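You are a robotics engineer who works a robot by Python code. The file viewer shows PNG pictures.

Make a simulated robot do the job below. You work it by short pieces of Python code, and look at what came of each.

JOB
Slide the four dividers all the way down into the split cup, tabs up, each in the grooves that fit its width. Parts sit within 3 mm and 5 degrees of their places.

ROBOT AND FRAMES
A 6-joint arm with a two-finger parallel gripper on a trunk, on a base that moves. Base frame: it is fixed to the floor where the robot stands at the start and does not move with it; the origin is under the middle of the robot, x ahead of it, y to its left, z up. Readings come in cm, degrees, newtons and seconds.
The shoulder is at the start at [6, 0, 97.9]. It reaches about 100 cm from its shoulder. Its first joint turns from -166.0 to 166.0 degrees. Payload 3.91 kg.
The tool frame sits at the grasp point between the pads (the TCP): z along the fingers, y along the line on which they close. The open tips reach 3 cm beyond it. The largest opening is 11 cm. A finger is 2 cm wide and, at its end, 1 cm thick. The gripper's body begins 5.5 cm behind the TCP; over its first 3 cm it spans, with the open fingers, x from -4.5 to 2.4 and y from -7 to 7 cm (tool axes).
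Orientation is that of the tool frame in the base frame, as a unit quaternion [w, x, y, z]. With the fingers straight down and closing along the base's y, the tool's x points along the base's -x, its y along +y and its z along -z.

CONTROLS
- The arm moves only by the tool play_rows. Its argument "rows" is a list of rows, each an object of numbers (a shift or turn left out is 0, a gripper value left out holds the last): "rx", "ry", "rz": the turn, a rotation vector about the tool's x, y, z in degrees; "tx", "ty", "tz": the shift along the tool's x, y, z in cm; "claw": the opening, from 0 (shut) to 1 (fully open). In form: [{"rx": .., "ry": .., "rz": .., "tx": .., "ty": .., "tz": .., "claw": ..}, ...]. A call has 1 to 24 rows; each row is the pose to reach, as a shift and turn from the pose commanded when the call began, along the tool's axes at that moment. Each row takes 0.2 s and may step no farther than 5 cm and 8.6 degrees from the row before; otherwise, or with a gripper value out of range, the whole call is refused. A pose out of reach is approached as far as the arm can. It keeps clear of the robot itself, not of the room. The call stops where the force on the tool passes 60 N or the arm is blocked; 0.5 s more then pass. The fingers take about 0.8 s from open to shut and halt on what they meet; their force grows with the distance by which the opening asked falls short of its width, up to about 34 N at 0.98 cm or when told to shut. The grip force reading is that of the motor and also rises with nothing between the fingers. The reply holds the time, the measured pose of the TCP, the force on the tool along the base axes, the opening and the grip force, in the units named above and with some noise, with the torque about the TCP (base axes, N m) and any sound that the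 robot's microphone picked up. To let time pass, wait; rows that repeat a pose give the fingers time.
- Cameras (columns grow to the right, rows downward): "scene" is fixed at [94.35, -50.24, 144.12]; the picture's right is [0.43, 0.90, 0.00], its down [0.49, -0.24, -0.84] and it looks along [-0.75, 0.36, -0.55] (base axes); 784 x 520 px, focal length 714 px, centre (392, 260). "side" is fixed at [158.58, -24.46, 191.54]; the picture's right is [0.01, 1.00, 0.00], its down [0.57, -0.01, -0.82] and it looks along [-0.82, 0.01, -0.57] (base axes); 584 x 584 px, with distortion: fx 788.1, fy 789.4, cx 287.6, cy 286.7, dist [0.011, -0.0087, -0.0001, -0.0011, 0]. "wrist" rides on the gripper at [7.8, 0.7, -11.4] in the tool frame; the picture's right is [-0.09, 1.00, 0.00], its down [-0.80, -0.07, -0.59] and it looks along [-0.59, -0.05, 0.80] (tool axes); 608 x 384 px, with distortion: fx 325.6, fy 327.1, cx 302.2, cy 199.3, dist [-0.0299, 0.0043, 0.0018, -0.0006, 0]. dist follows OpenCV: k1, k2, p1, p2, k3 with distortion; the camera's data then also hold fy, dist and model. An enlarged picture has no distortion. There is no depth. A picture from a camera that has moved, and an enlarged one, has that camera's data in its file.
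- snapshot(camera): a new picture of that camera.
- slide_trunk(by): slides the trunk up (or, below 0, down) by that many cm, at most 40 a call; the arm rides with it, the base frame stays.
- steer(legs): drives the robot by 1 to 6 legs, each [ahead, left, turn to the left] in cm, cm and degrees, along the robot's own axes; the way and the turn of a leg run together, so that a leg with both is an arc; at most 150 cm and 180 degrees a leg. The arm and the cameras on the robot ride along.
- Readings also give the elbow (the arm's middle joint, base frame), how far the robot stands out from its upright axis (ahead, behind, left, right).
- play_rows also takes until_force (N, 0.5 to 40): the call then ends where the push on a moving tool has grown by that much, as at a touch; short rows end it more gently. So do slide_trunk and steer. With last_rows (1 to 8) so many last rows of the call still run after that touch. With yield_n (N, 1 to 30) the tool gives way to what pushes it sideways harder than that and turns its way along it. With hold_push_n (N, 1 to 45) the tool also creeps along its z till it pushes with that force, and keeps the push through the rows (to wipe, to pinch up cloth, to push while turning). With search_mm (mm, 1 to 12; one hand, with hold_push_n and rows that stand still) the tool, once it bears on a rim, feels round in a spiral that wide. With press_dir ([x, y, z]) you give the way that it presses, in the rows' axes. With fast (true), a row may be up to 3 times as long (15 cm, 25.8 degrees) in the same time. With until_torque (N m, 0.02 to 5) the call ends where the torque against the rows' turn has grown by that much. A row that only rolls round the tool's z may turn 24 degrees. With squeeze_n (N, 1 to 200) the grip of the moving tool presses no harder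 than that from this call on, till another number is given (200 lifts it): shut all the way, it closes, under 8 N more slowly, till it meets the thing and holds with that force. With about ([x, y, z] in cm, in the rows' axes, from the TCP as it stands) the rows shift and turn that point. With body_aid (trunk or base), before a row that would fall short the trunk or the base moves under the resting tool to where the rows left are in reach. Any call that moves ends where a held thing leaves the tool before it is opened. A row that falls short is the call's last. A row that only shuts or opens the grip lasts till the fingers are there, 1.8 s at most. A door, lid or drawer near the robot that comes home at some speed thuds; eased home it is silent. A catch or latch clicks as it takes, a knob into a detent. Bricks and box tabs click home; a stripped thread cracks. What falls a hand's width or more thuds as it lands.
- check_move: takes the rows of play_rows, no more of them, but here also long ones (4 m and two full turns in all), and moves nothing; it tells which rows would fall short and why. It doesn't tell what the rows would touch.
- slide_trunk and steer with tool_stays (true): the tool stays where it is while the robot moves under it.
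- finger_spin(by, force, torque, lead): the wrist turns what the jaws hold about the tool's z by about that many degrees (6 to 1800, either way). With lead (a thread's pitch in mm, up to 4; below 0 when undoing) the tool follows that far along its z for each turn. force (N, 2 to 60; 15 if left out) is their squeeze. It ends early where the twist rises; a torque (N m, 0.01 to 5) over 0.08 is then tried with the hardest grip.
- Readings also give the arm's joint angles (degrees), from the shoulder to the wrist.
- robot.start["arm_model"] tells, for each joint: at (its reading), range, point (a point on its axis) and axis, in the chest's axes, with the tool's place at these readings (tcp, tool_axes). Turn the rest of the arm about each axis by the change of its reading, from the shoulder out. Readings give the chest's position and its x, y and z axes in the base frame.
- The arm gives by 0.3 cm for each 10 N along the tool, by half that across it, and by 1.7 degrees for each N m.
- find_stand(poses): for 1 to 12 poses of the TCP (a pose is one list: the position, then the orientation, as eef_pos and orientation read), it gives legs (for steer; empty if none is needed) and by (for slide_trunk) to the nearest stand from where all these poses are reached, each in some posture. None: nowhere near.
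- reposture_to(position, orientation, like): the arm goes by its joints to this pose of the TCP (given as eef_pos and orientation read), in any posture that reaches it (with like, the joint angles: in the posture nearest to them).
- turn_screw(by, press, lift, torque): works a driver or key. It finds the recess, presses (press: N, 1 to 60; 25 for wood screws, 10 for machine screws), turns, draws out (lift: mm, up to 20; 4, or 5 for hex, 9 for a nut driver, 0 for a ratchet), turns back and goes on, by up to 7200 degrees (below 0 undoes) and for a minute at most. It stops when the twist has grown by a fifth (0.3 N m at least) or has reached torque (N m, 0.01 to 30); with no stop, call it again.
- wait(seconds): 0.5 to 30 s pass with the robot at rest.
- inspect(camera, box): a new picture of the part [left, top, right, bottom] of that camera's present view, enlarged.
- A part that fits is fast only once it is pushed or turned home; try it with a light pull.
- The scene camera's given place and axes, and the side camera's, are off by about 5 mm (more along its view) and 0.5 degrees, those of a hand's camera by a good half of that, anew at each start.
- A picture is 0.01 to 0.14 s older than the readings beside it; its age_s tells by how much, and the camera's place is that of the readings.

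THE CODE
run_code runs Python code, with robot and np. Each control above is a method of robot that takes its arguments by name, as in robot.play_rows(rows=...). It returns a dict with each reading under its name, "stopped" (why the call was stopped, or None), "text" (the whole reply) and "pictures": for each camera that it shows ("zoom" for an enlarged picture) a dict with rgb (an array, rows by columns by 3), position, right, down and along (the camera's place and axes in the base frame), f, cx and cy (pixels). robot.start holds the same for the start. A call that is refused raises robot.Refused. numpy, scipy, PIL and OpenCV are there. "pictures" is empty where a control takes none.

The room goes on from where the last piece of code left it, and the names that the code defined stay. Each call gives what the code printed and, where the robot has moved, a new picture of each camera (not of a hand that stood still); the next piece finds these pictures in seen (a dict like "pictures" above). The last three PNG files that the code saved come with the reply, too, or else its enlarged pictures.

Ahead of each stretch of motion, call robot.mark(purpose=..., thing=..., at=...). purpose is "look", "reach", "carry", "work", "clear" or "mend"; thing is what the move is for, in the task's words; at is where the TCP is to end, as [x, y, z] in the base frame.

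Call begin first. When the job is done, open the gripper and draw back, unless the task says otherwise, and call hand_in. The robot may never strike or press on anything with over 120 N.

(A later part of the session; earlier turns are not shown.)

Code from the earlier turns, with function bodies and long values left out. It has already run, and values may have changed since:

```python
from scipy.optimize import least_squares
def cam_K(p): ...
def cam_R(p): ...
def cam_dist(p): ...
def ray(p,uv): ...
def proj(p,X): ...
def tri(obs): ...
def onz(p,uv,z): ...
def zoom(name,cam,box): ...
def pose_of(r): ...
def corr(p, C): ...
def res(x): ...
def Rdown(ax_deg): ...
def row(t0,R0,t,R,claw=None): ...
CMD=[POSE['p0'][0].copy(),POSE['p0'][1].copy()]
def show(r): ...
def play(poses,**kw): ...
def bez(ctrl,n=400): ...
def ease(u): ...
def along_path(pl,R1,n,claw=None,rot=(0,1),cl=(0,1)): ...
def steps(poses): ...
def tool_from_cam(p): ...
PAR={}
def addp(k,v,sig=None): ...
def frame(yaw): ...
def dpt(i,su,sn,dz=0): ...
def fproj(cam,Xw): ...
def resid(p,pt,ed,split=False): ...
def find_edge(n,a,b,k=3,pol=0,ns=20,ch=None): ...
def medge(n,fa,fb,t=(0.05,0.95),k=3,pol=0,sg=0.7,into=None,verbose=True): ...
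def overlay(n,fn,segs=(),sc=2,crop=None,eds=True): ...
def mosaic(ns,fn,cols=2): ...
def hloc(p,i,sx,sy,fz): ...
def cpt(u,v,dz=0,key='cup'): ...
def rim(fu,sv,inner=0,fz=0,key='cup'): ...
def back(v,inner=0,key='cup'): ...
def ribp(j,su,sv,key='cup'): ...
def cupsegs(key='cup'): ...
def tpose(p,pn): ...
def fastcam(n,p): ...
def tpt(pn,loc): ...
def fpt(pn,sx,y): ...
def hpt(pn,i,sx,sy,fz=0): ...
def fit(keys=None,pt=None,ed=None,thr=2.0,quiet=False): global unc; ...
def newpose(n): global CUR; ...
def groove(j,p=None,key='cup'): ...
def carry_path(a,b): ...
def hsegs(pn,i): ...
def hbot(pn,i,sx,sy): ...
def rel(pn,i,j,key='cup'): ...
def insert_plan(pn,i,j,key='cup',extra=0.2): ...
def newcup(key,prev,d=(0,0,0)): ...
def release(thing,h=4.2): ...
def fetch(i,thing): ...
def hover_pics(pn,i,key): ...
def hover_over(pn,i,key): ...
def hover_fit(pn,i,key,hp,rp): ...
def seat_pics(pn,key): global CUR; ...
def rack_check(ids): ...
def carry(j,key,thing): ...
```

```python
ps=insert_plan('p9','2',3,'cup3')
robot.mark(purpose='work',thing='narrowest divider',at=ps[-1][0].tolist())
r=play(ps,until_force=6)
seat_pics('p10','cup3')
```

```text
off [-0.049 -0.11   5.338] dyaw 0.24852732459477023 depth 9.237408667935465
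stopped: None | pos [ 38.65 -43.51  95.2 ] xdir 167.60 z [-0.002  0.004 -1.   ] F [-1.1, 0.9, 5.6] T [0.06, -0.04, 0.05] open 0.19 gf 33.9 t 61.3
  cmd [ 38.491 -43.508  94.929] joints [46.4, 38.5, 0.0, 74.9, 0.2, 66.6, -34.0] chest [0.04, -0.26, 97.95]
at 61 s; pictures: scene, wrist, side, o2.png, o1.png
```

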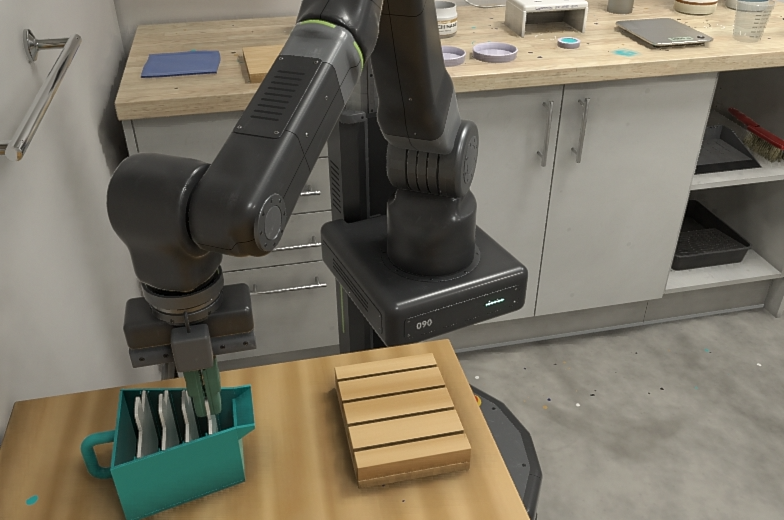

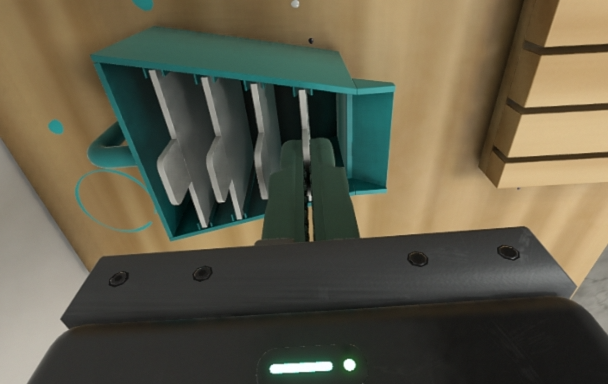

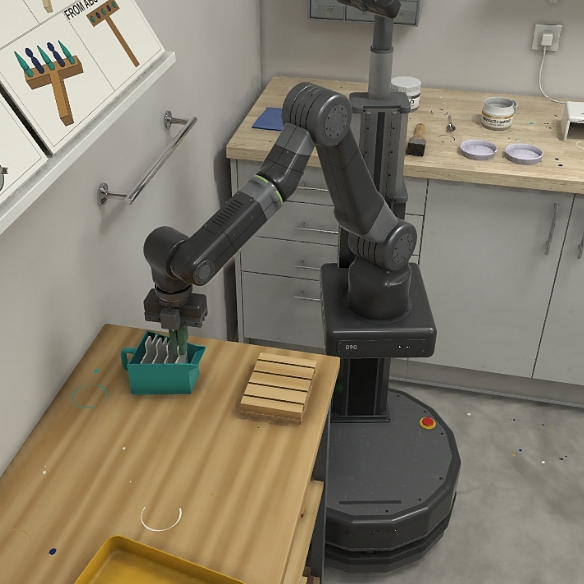

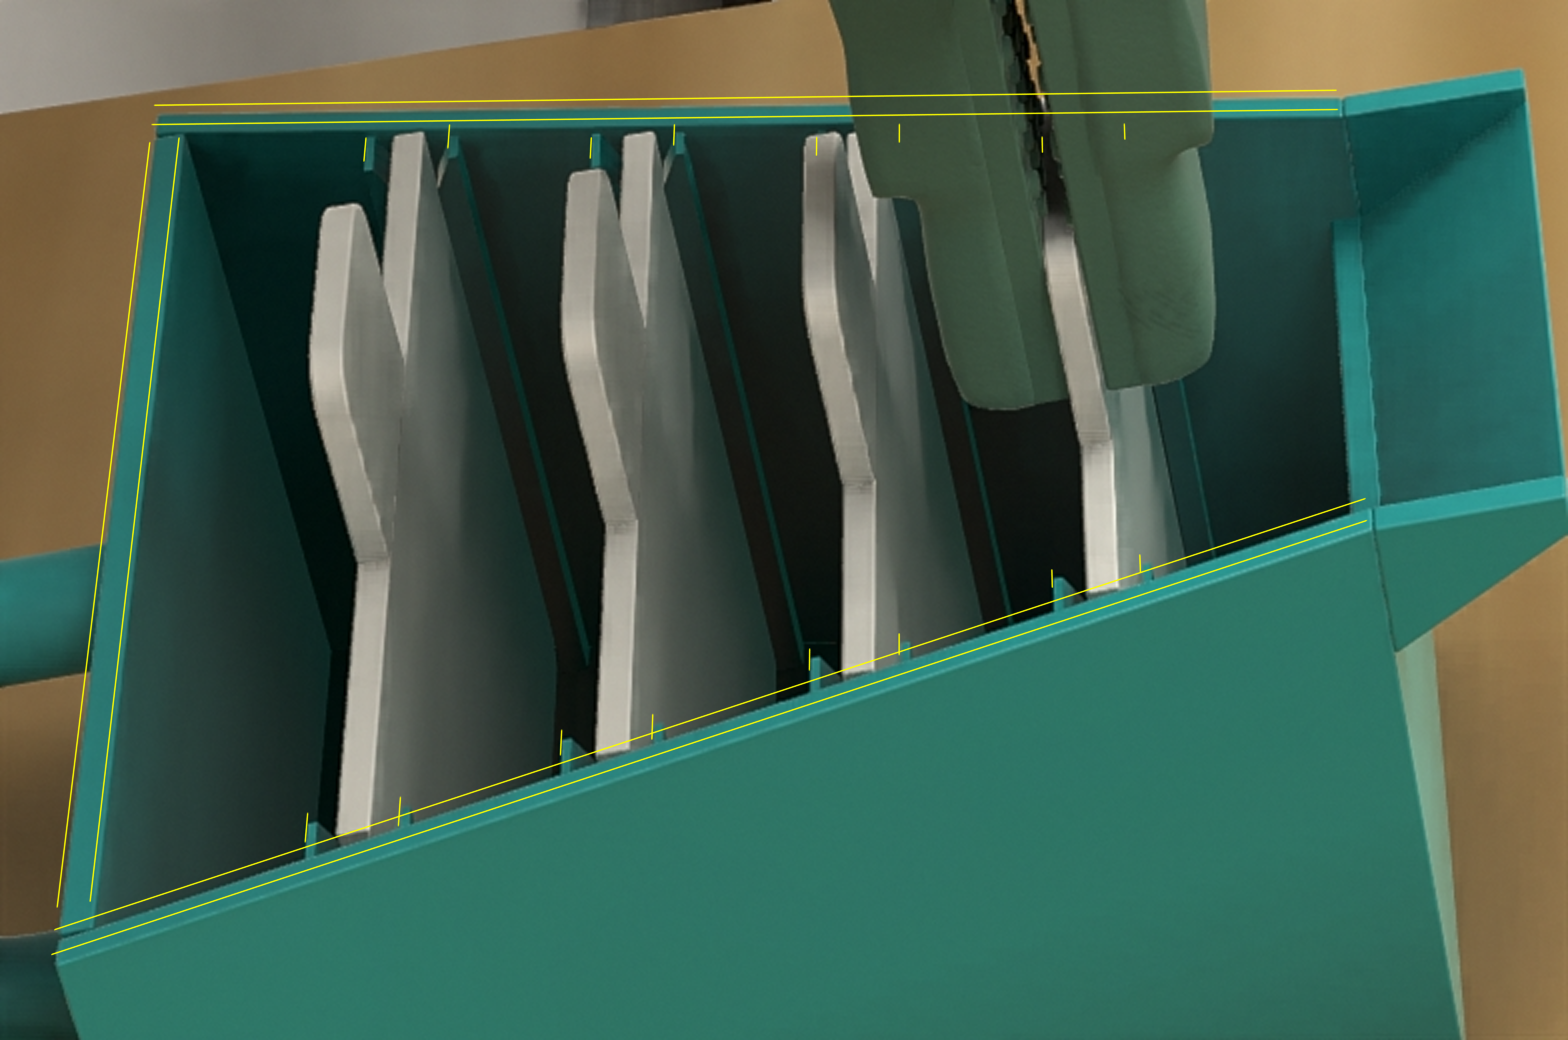

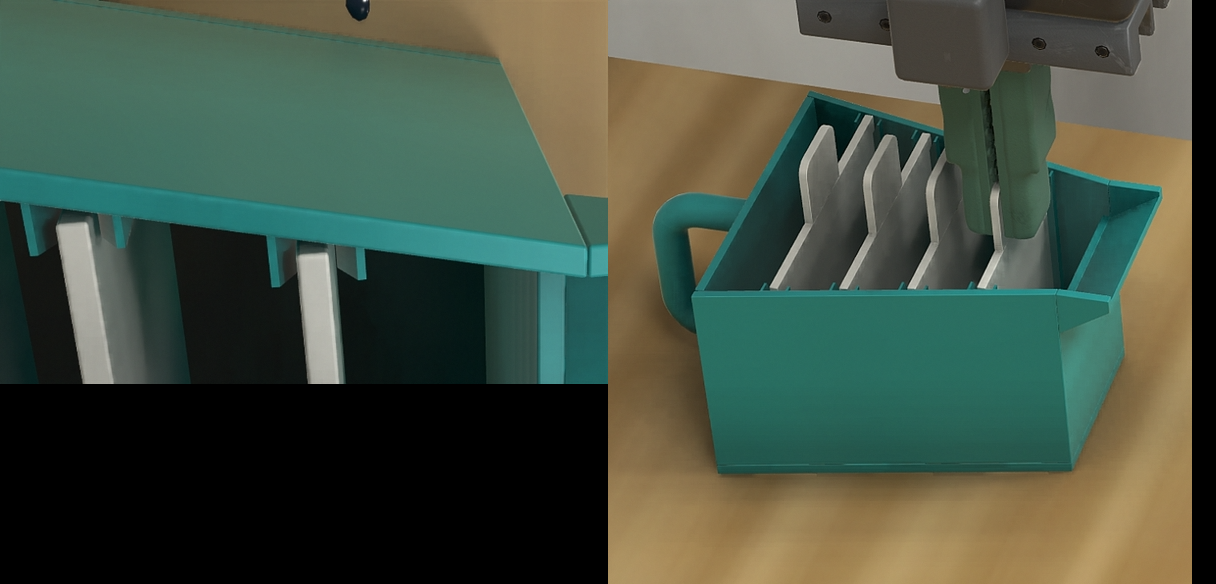

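```python
a=CMD[0].copy();R=CMD[1].copy()
robot.mark(purpose='clear',thing='narrowest divider',at=(a+[0,0,17]).tolist())
r=play([(a,R,0.12)]+[(a+[0,0,d],R,c) for d,c in ((0.5,.12),(1.5,.12),(3,.12),(5,.12),(7.3,.12),(9.8,.3),(12.2,.55),(14.3,.8),(15.9,1),(17,1))])
```

```text
stopped: None | pos [ 38.46 -43.67 112.01] xdir 167.60 z [-0.002  0.004 -1.   ] F [0.2, -0.4, 0.4] T [0.0, 0.0, -0.02] open 10.96 gf 0.1 t 64.8
  cmd [ 38.491 -43.508 111.929] joints [46.5, 31.0, 0.0, 58.6, 0.2, 90.4, -34.1] chest [0.05, -0.28, 97.94]
at 65 s; pictures: scene, wrist, side
```

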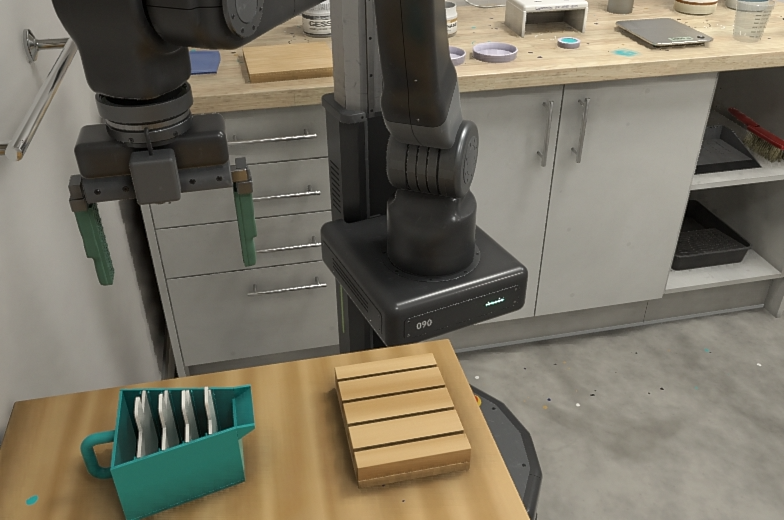

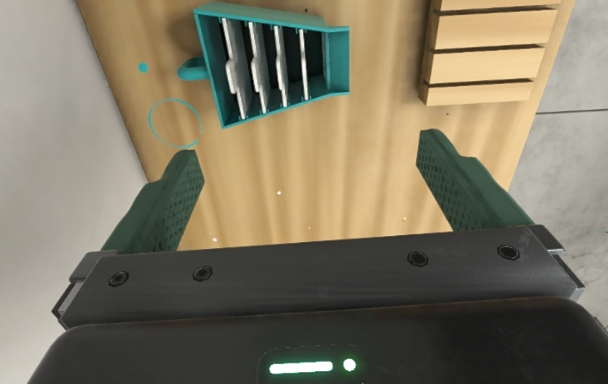

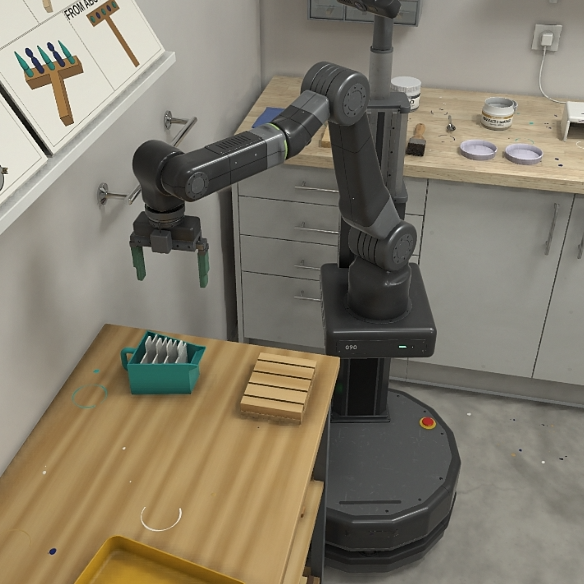

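```python
newpose('p11')
zoom('scF','scene',[105,378,255,477]);zoom('sdF','side',[113,315,211,413]);zoom('wF','wrist',[170,10,370,140])
overlay('scF','o1.png');overlay('sdF','o2.png');overlay('wF','o3.png')
```

```text
p11 [ 38.491 -43.508 111.929] cam reading vs cmd [-0.082 -0.075  0.044] [-0.221 -0.038 -0.061]
at 65 s; pictures: o1.png, o2.png, o3.png
```

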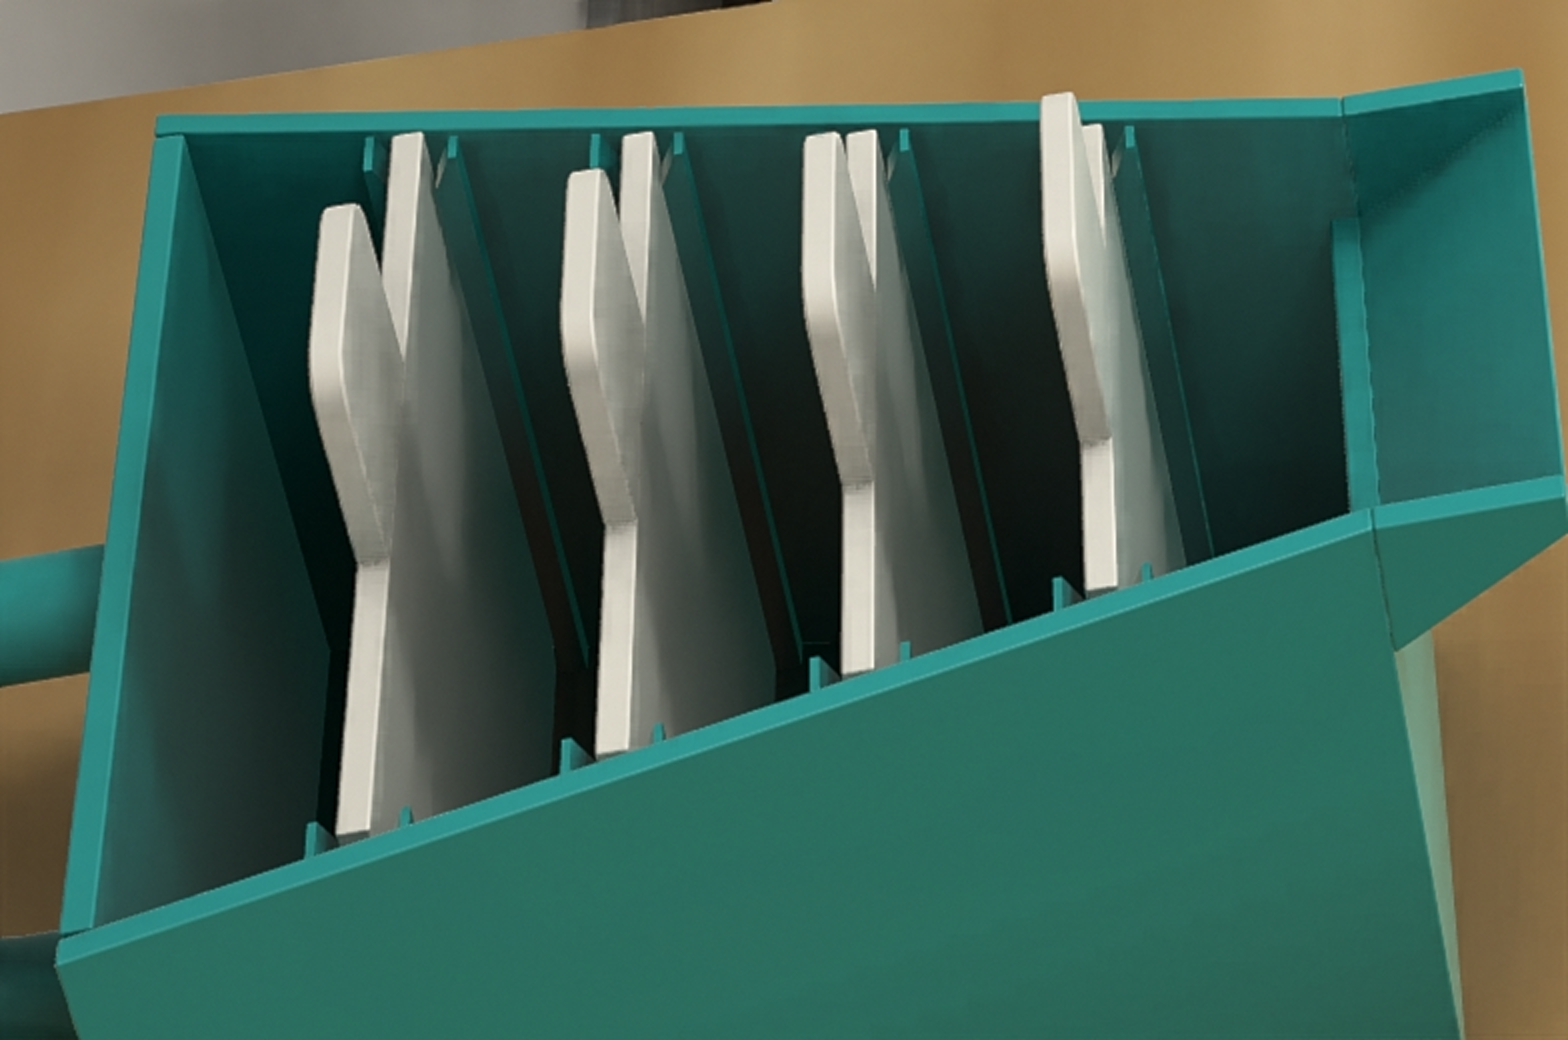

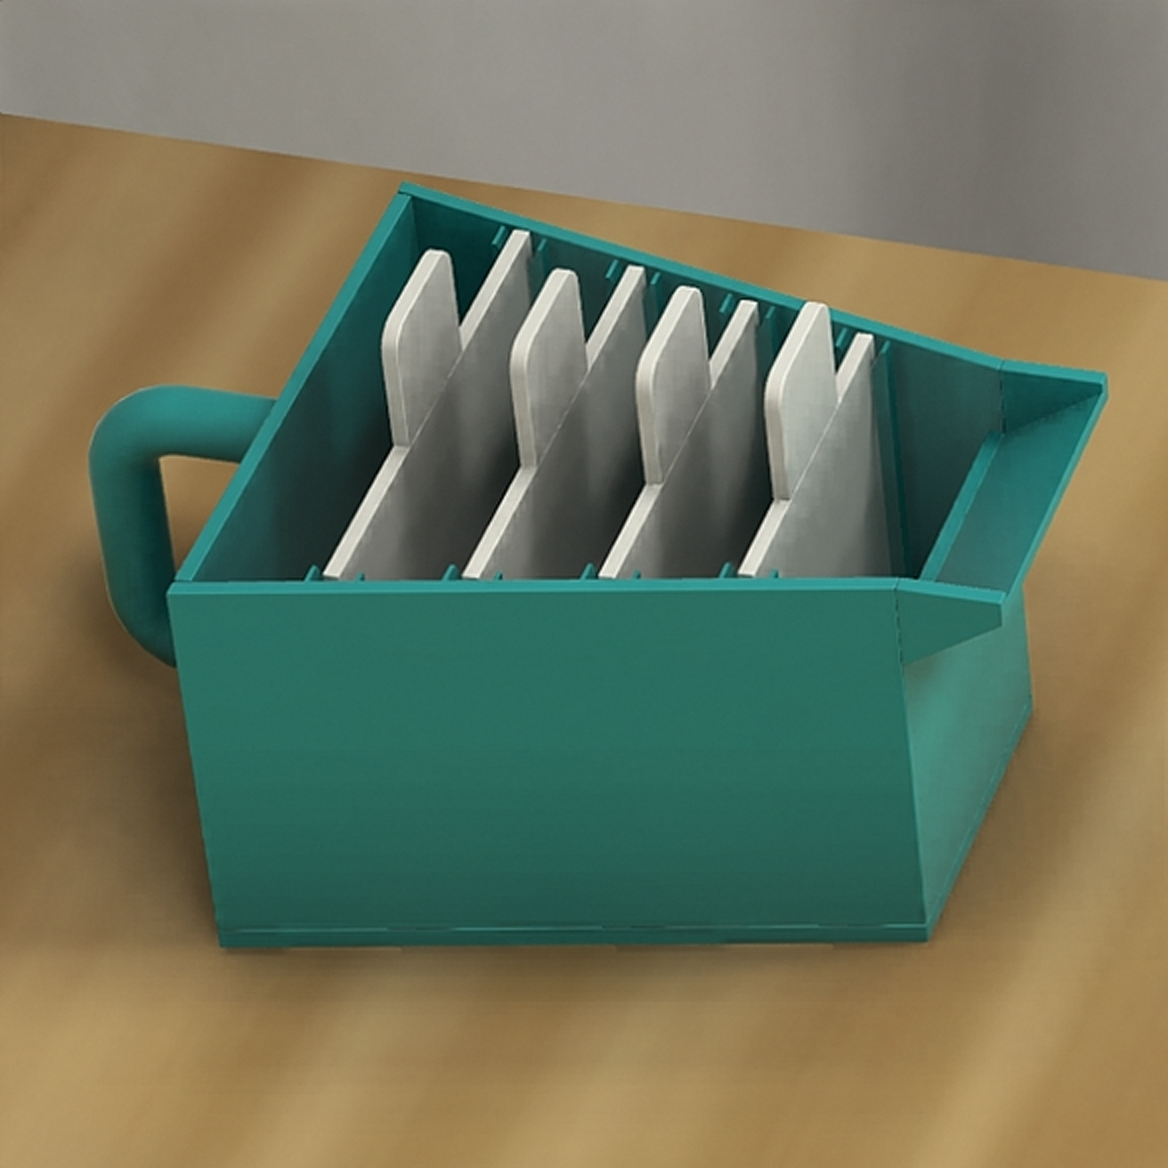

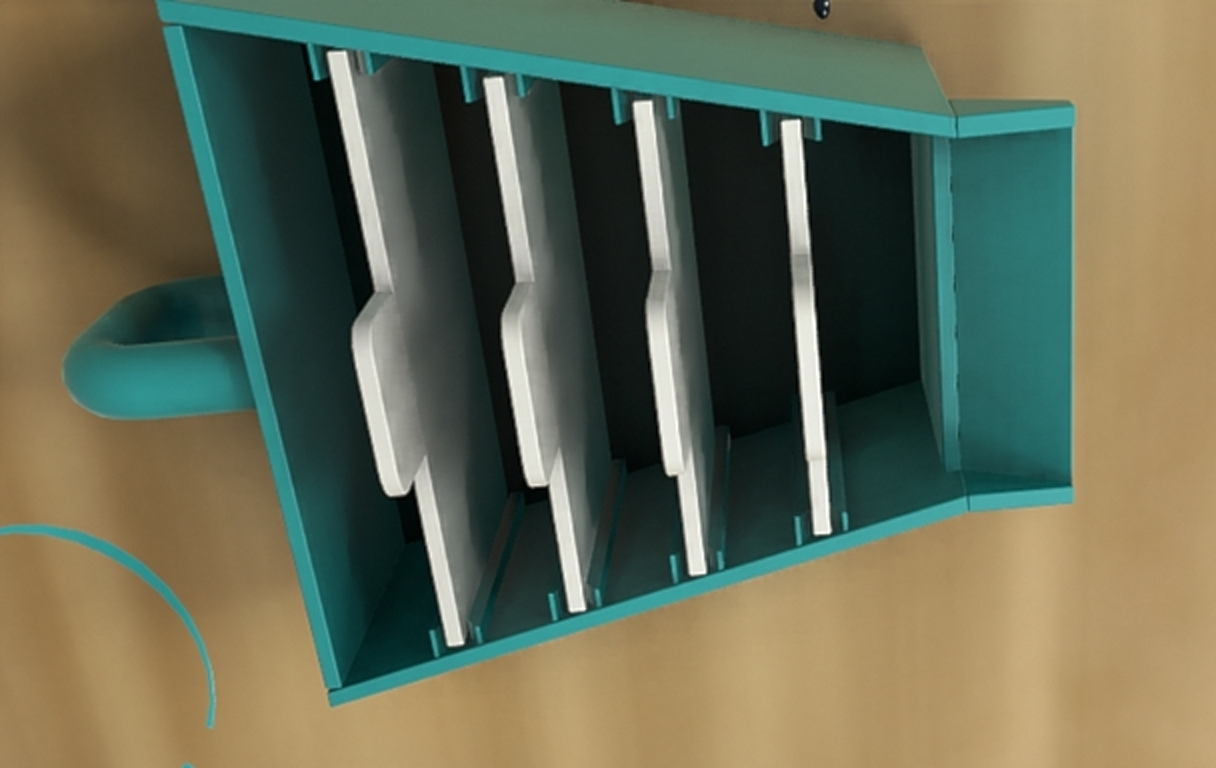

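```python
newcup('cupF','cup3',(0.05,0.14,0))
pt=[(n,ribp(j,su,sv,'cupF'),np.array(uv)/2,1.) for n,j,su,sv,uv in [('scF',0,-1,1,(312,823)),('scF',1,-1,1,(567,739)),('scF',3,-1,1,(1058,578)),('scF',3,1,1,(1147,564)),('scF',0,-1,-1,(368,171)),
 ('wF',0,-1,-1,(317,80)),('wF',3,-1,-1,(765,145)),('wF',3,-1,1,(798,515)),('wF',0,-1,1,(433,631))]]
fit(['cupF','ep11'],pt,[],quiet=True)
def tri2(obs):
    return least_squares(lambda X_:np.concatenate([fproj(fastcam(n,PAR),X_)-np.array(uv)/2 for n,uv in obs]),groove(1)).x
U,N,Zz=frame(PAR['cupF'][3]);M=np.array([U,N,Zz])
for j,(sf,wf,sn,wn) in enumerate([((408,133),(337,52),(353,833),(456,645)),((638,133),(494,78),(613,753),(577,611)),((862,131),(643,101),(858,672),(698,574)),((1088,126),(791,121),(1101,589),(823,535))]):
    a=M@(tri2([('scF',sf),('wF',wf)])-groove(j,key='cupF'));b=M@(tri2([('scF',sn),('wF',wn)])-groove(j,key='cupF'))
    print(j,'offset mm',(a+b)*5,'width',round(b[1]-a[1],2),'yaw,tilt deg',np.degrees((b-a)[[0,2]]/(b-a)[1]))
print('cup moved',groove(1,key='cupF')-groove(1),PAR['cupF'][3]-PAR['cup'][3])
```

```text
cost 1.7787525754671412 n 28
0 offset mm [-0.223 -0.379  0.022] width 9.26 yaw,tilt deg [-0.078 -0.032]
1 offset mm [0.244 0.202 0.021] width 8.29 yaw,tilt deg [-0.091 -0.061]
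2 offset mm [0.029 0.346 0.073] width 7.32 yaw,tilt deg [-0.162 -0.038]
3 offset mm [0.083 0.187 0.226] width 6.36 yaw,tilt deg [-0.143  0.114]
cup moved [0.154 0.155 0.003] 0.9844801406790396
at 65 s; pictures: none, as the robot has not moved
```

Request:
hand_in()

```text
Handed in.
```

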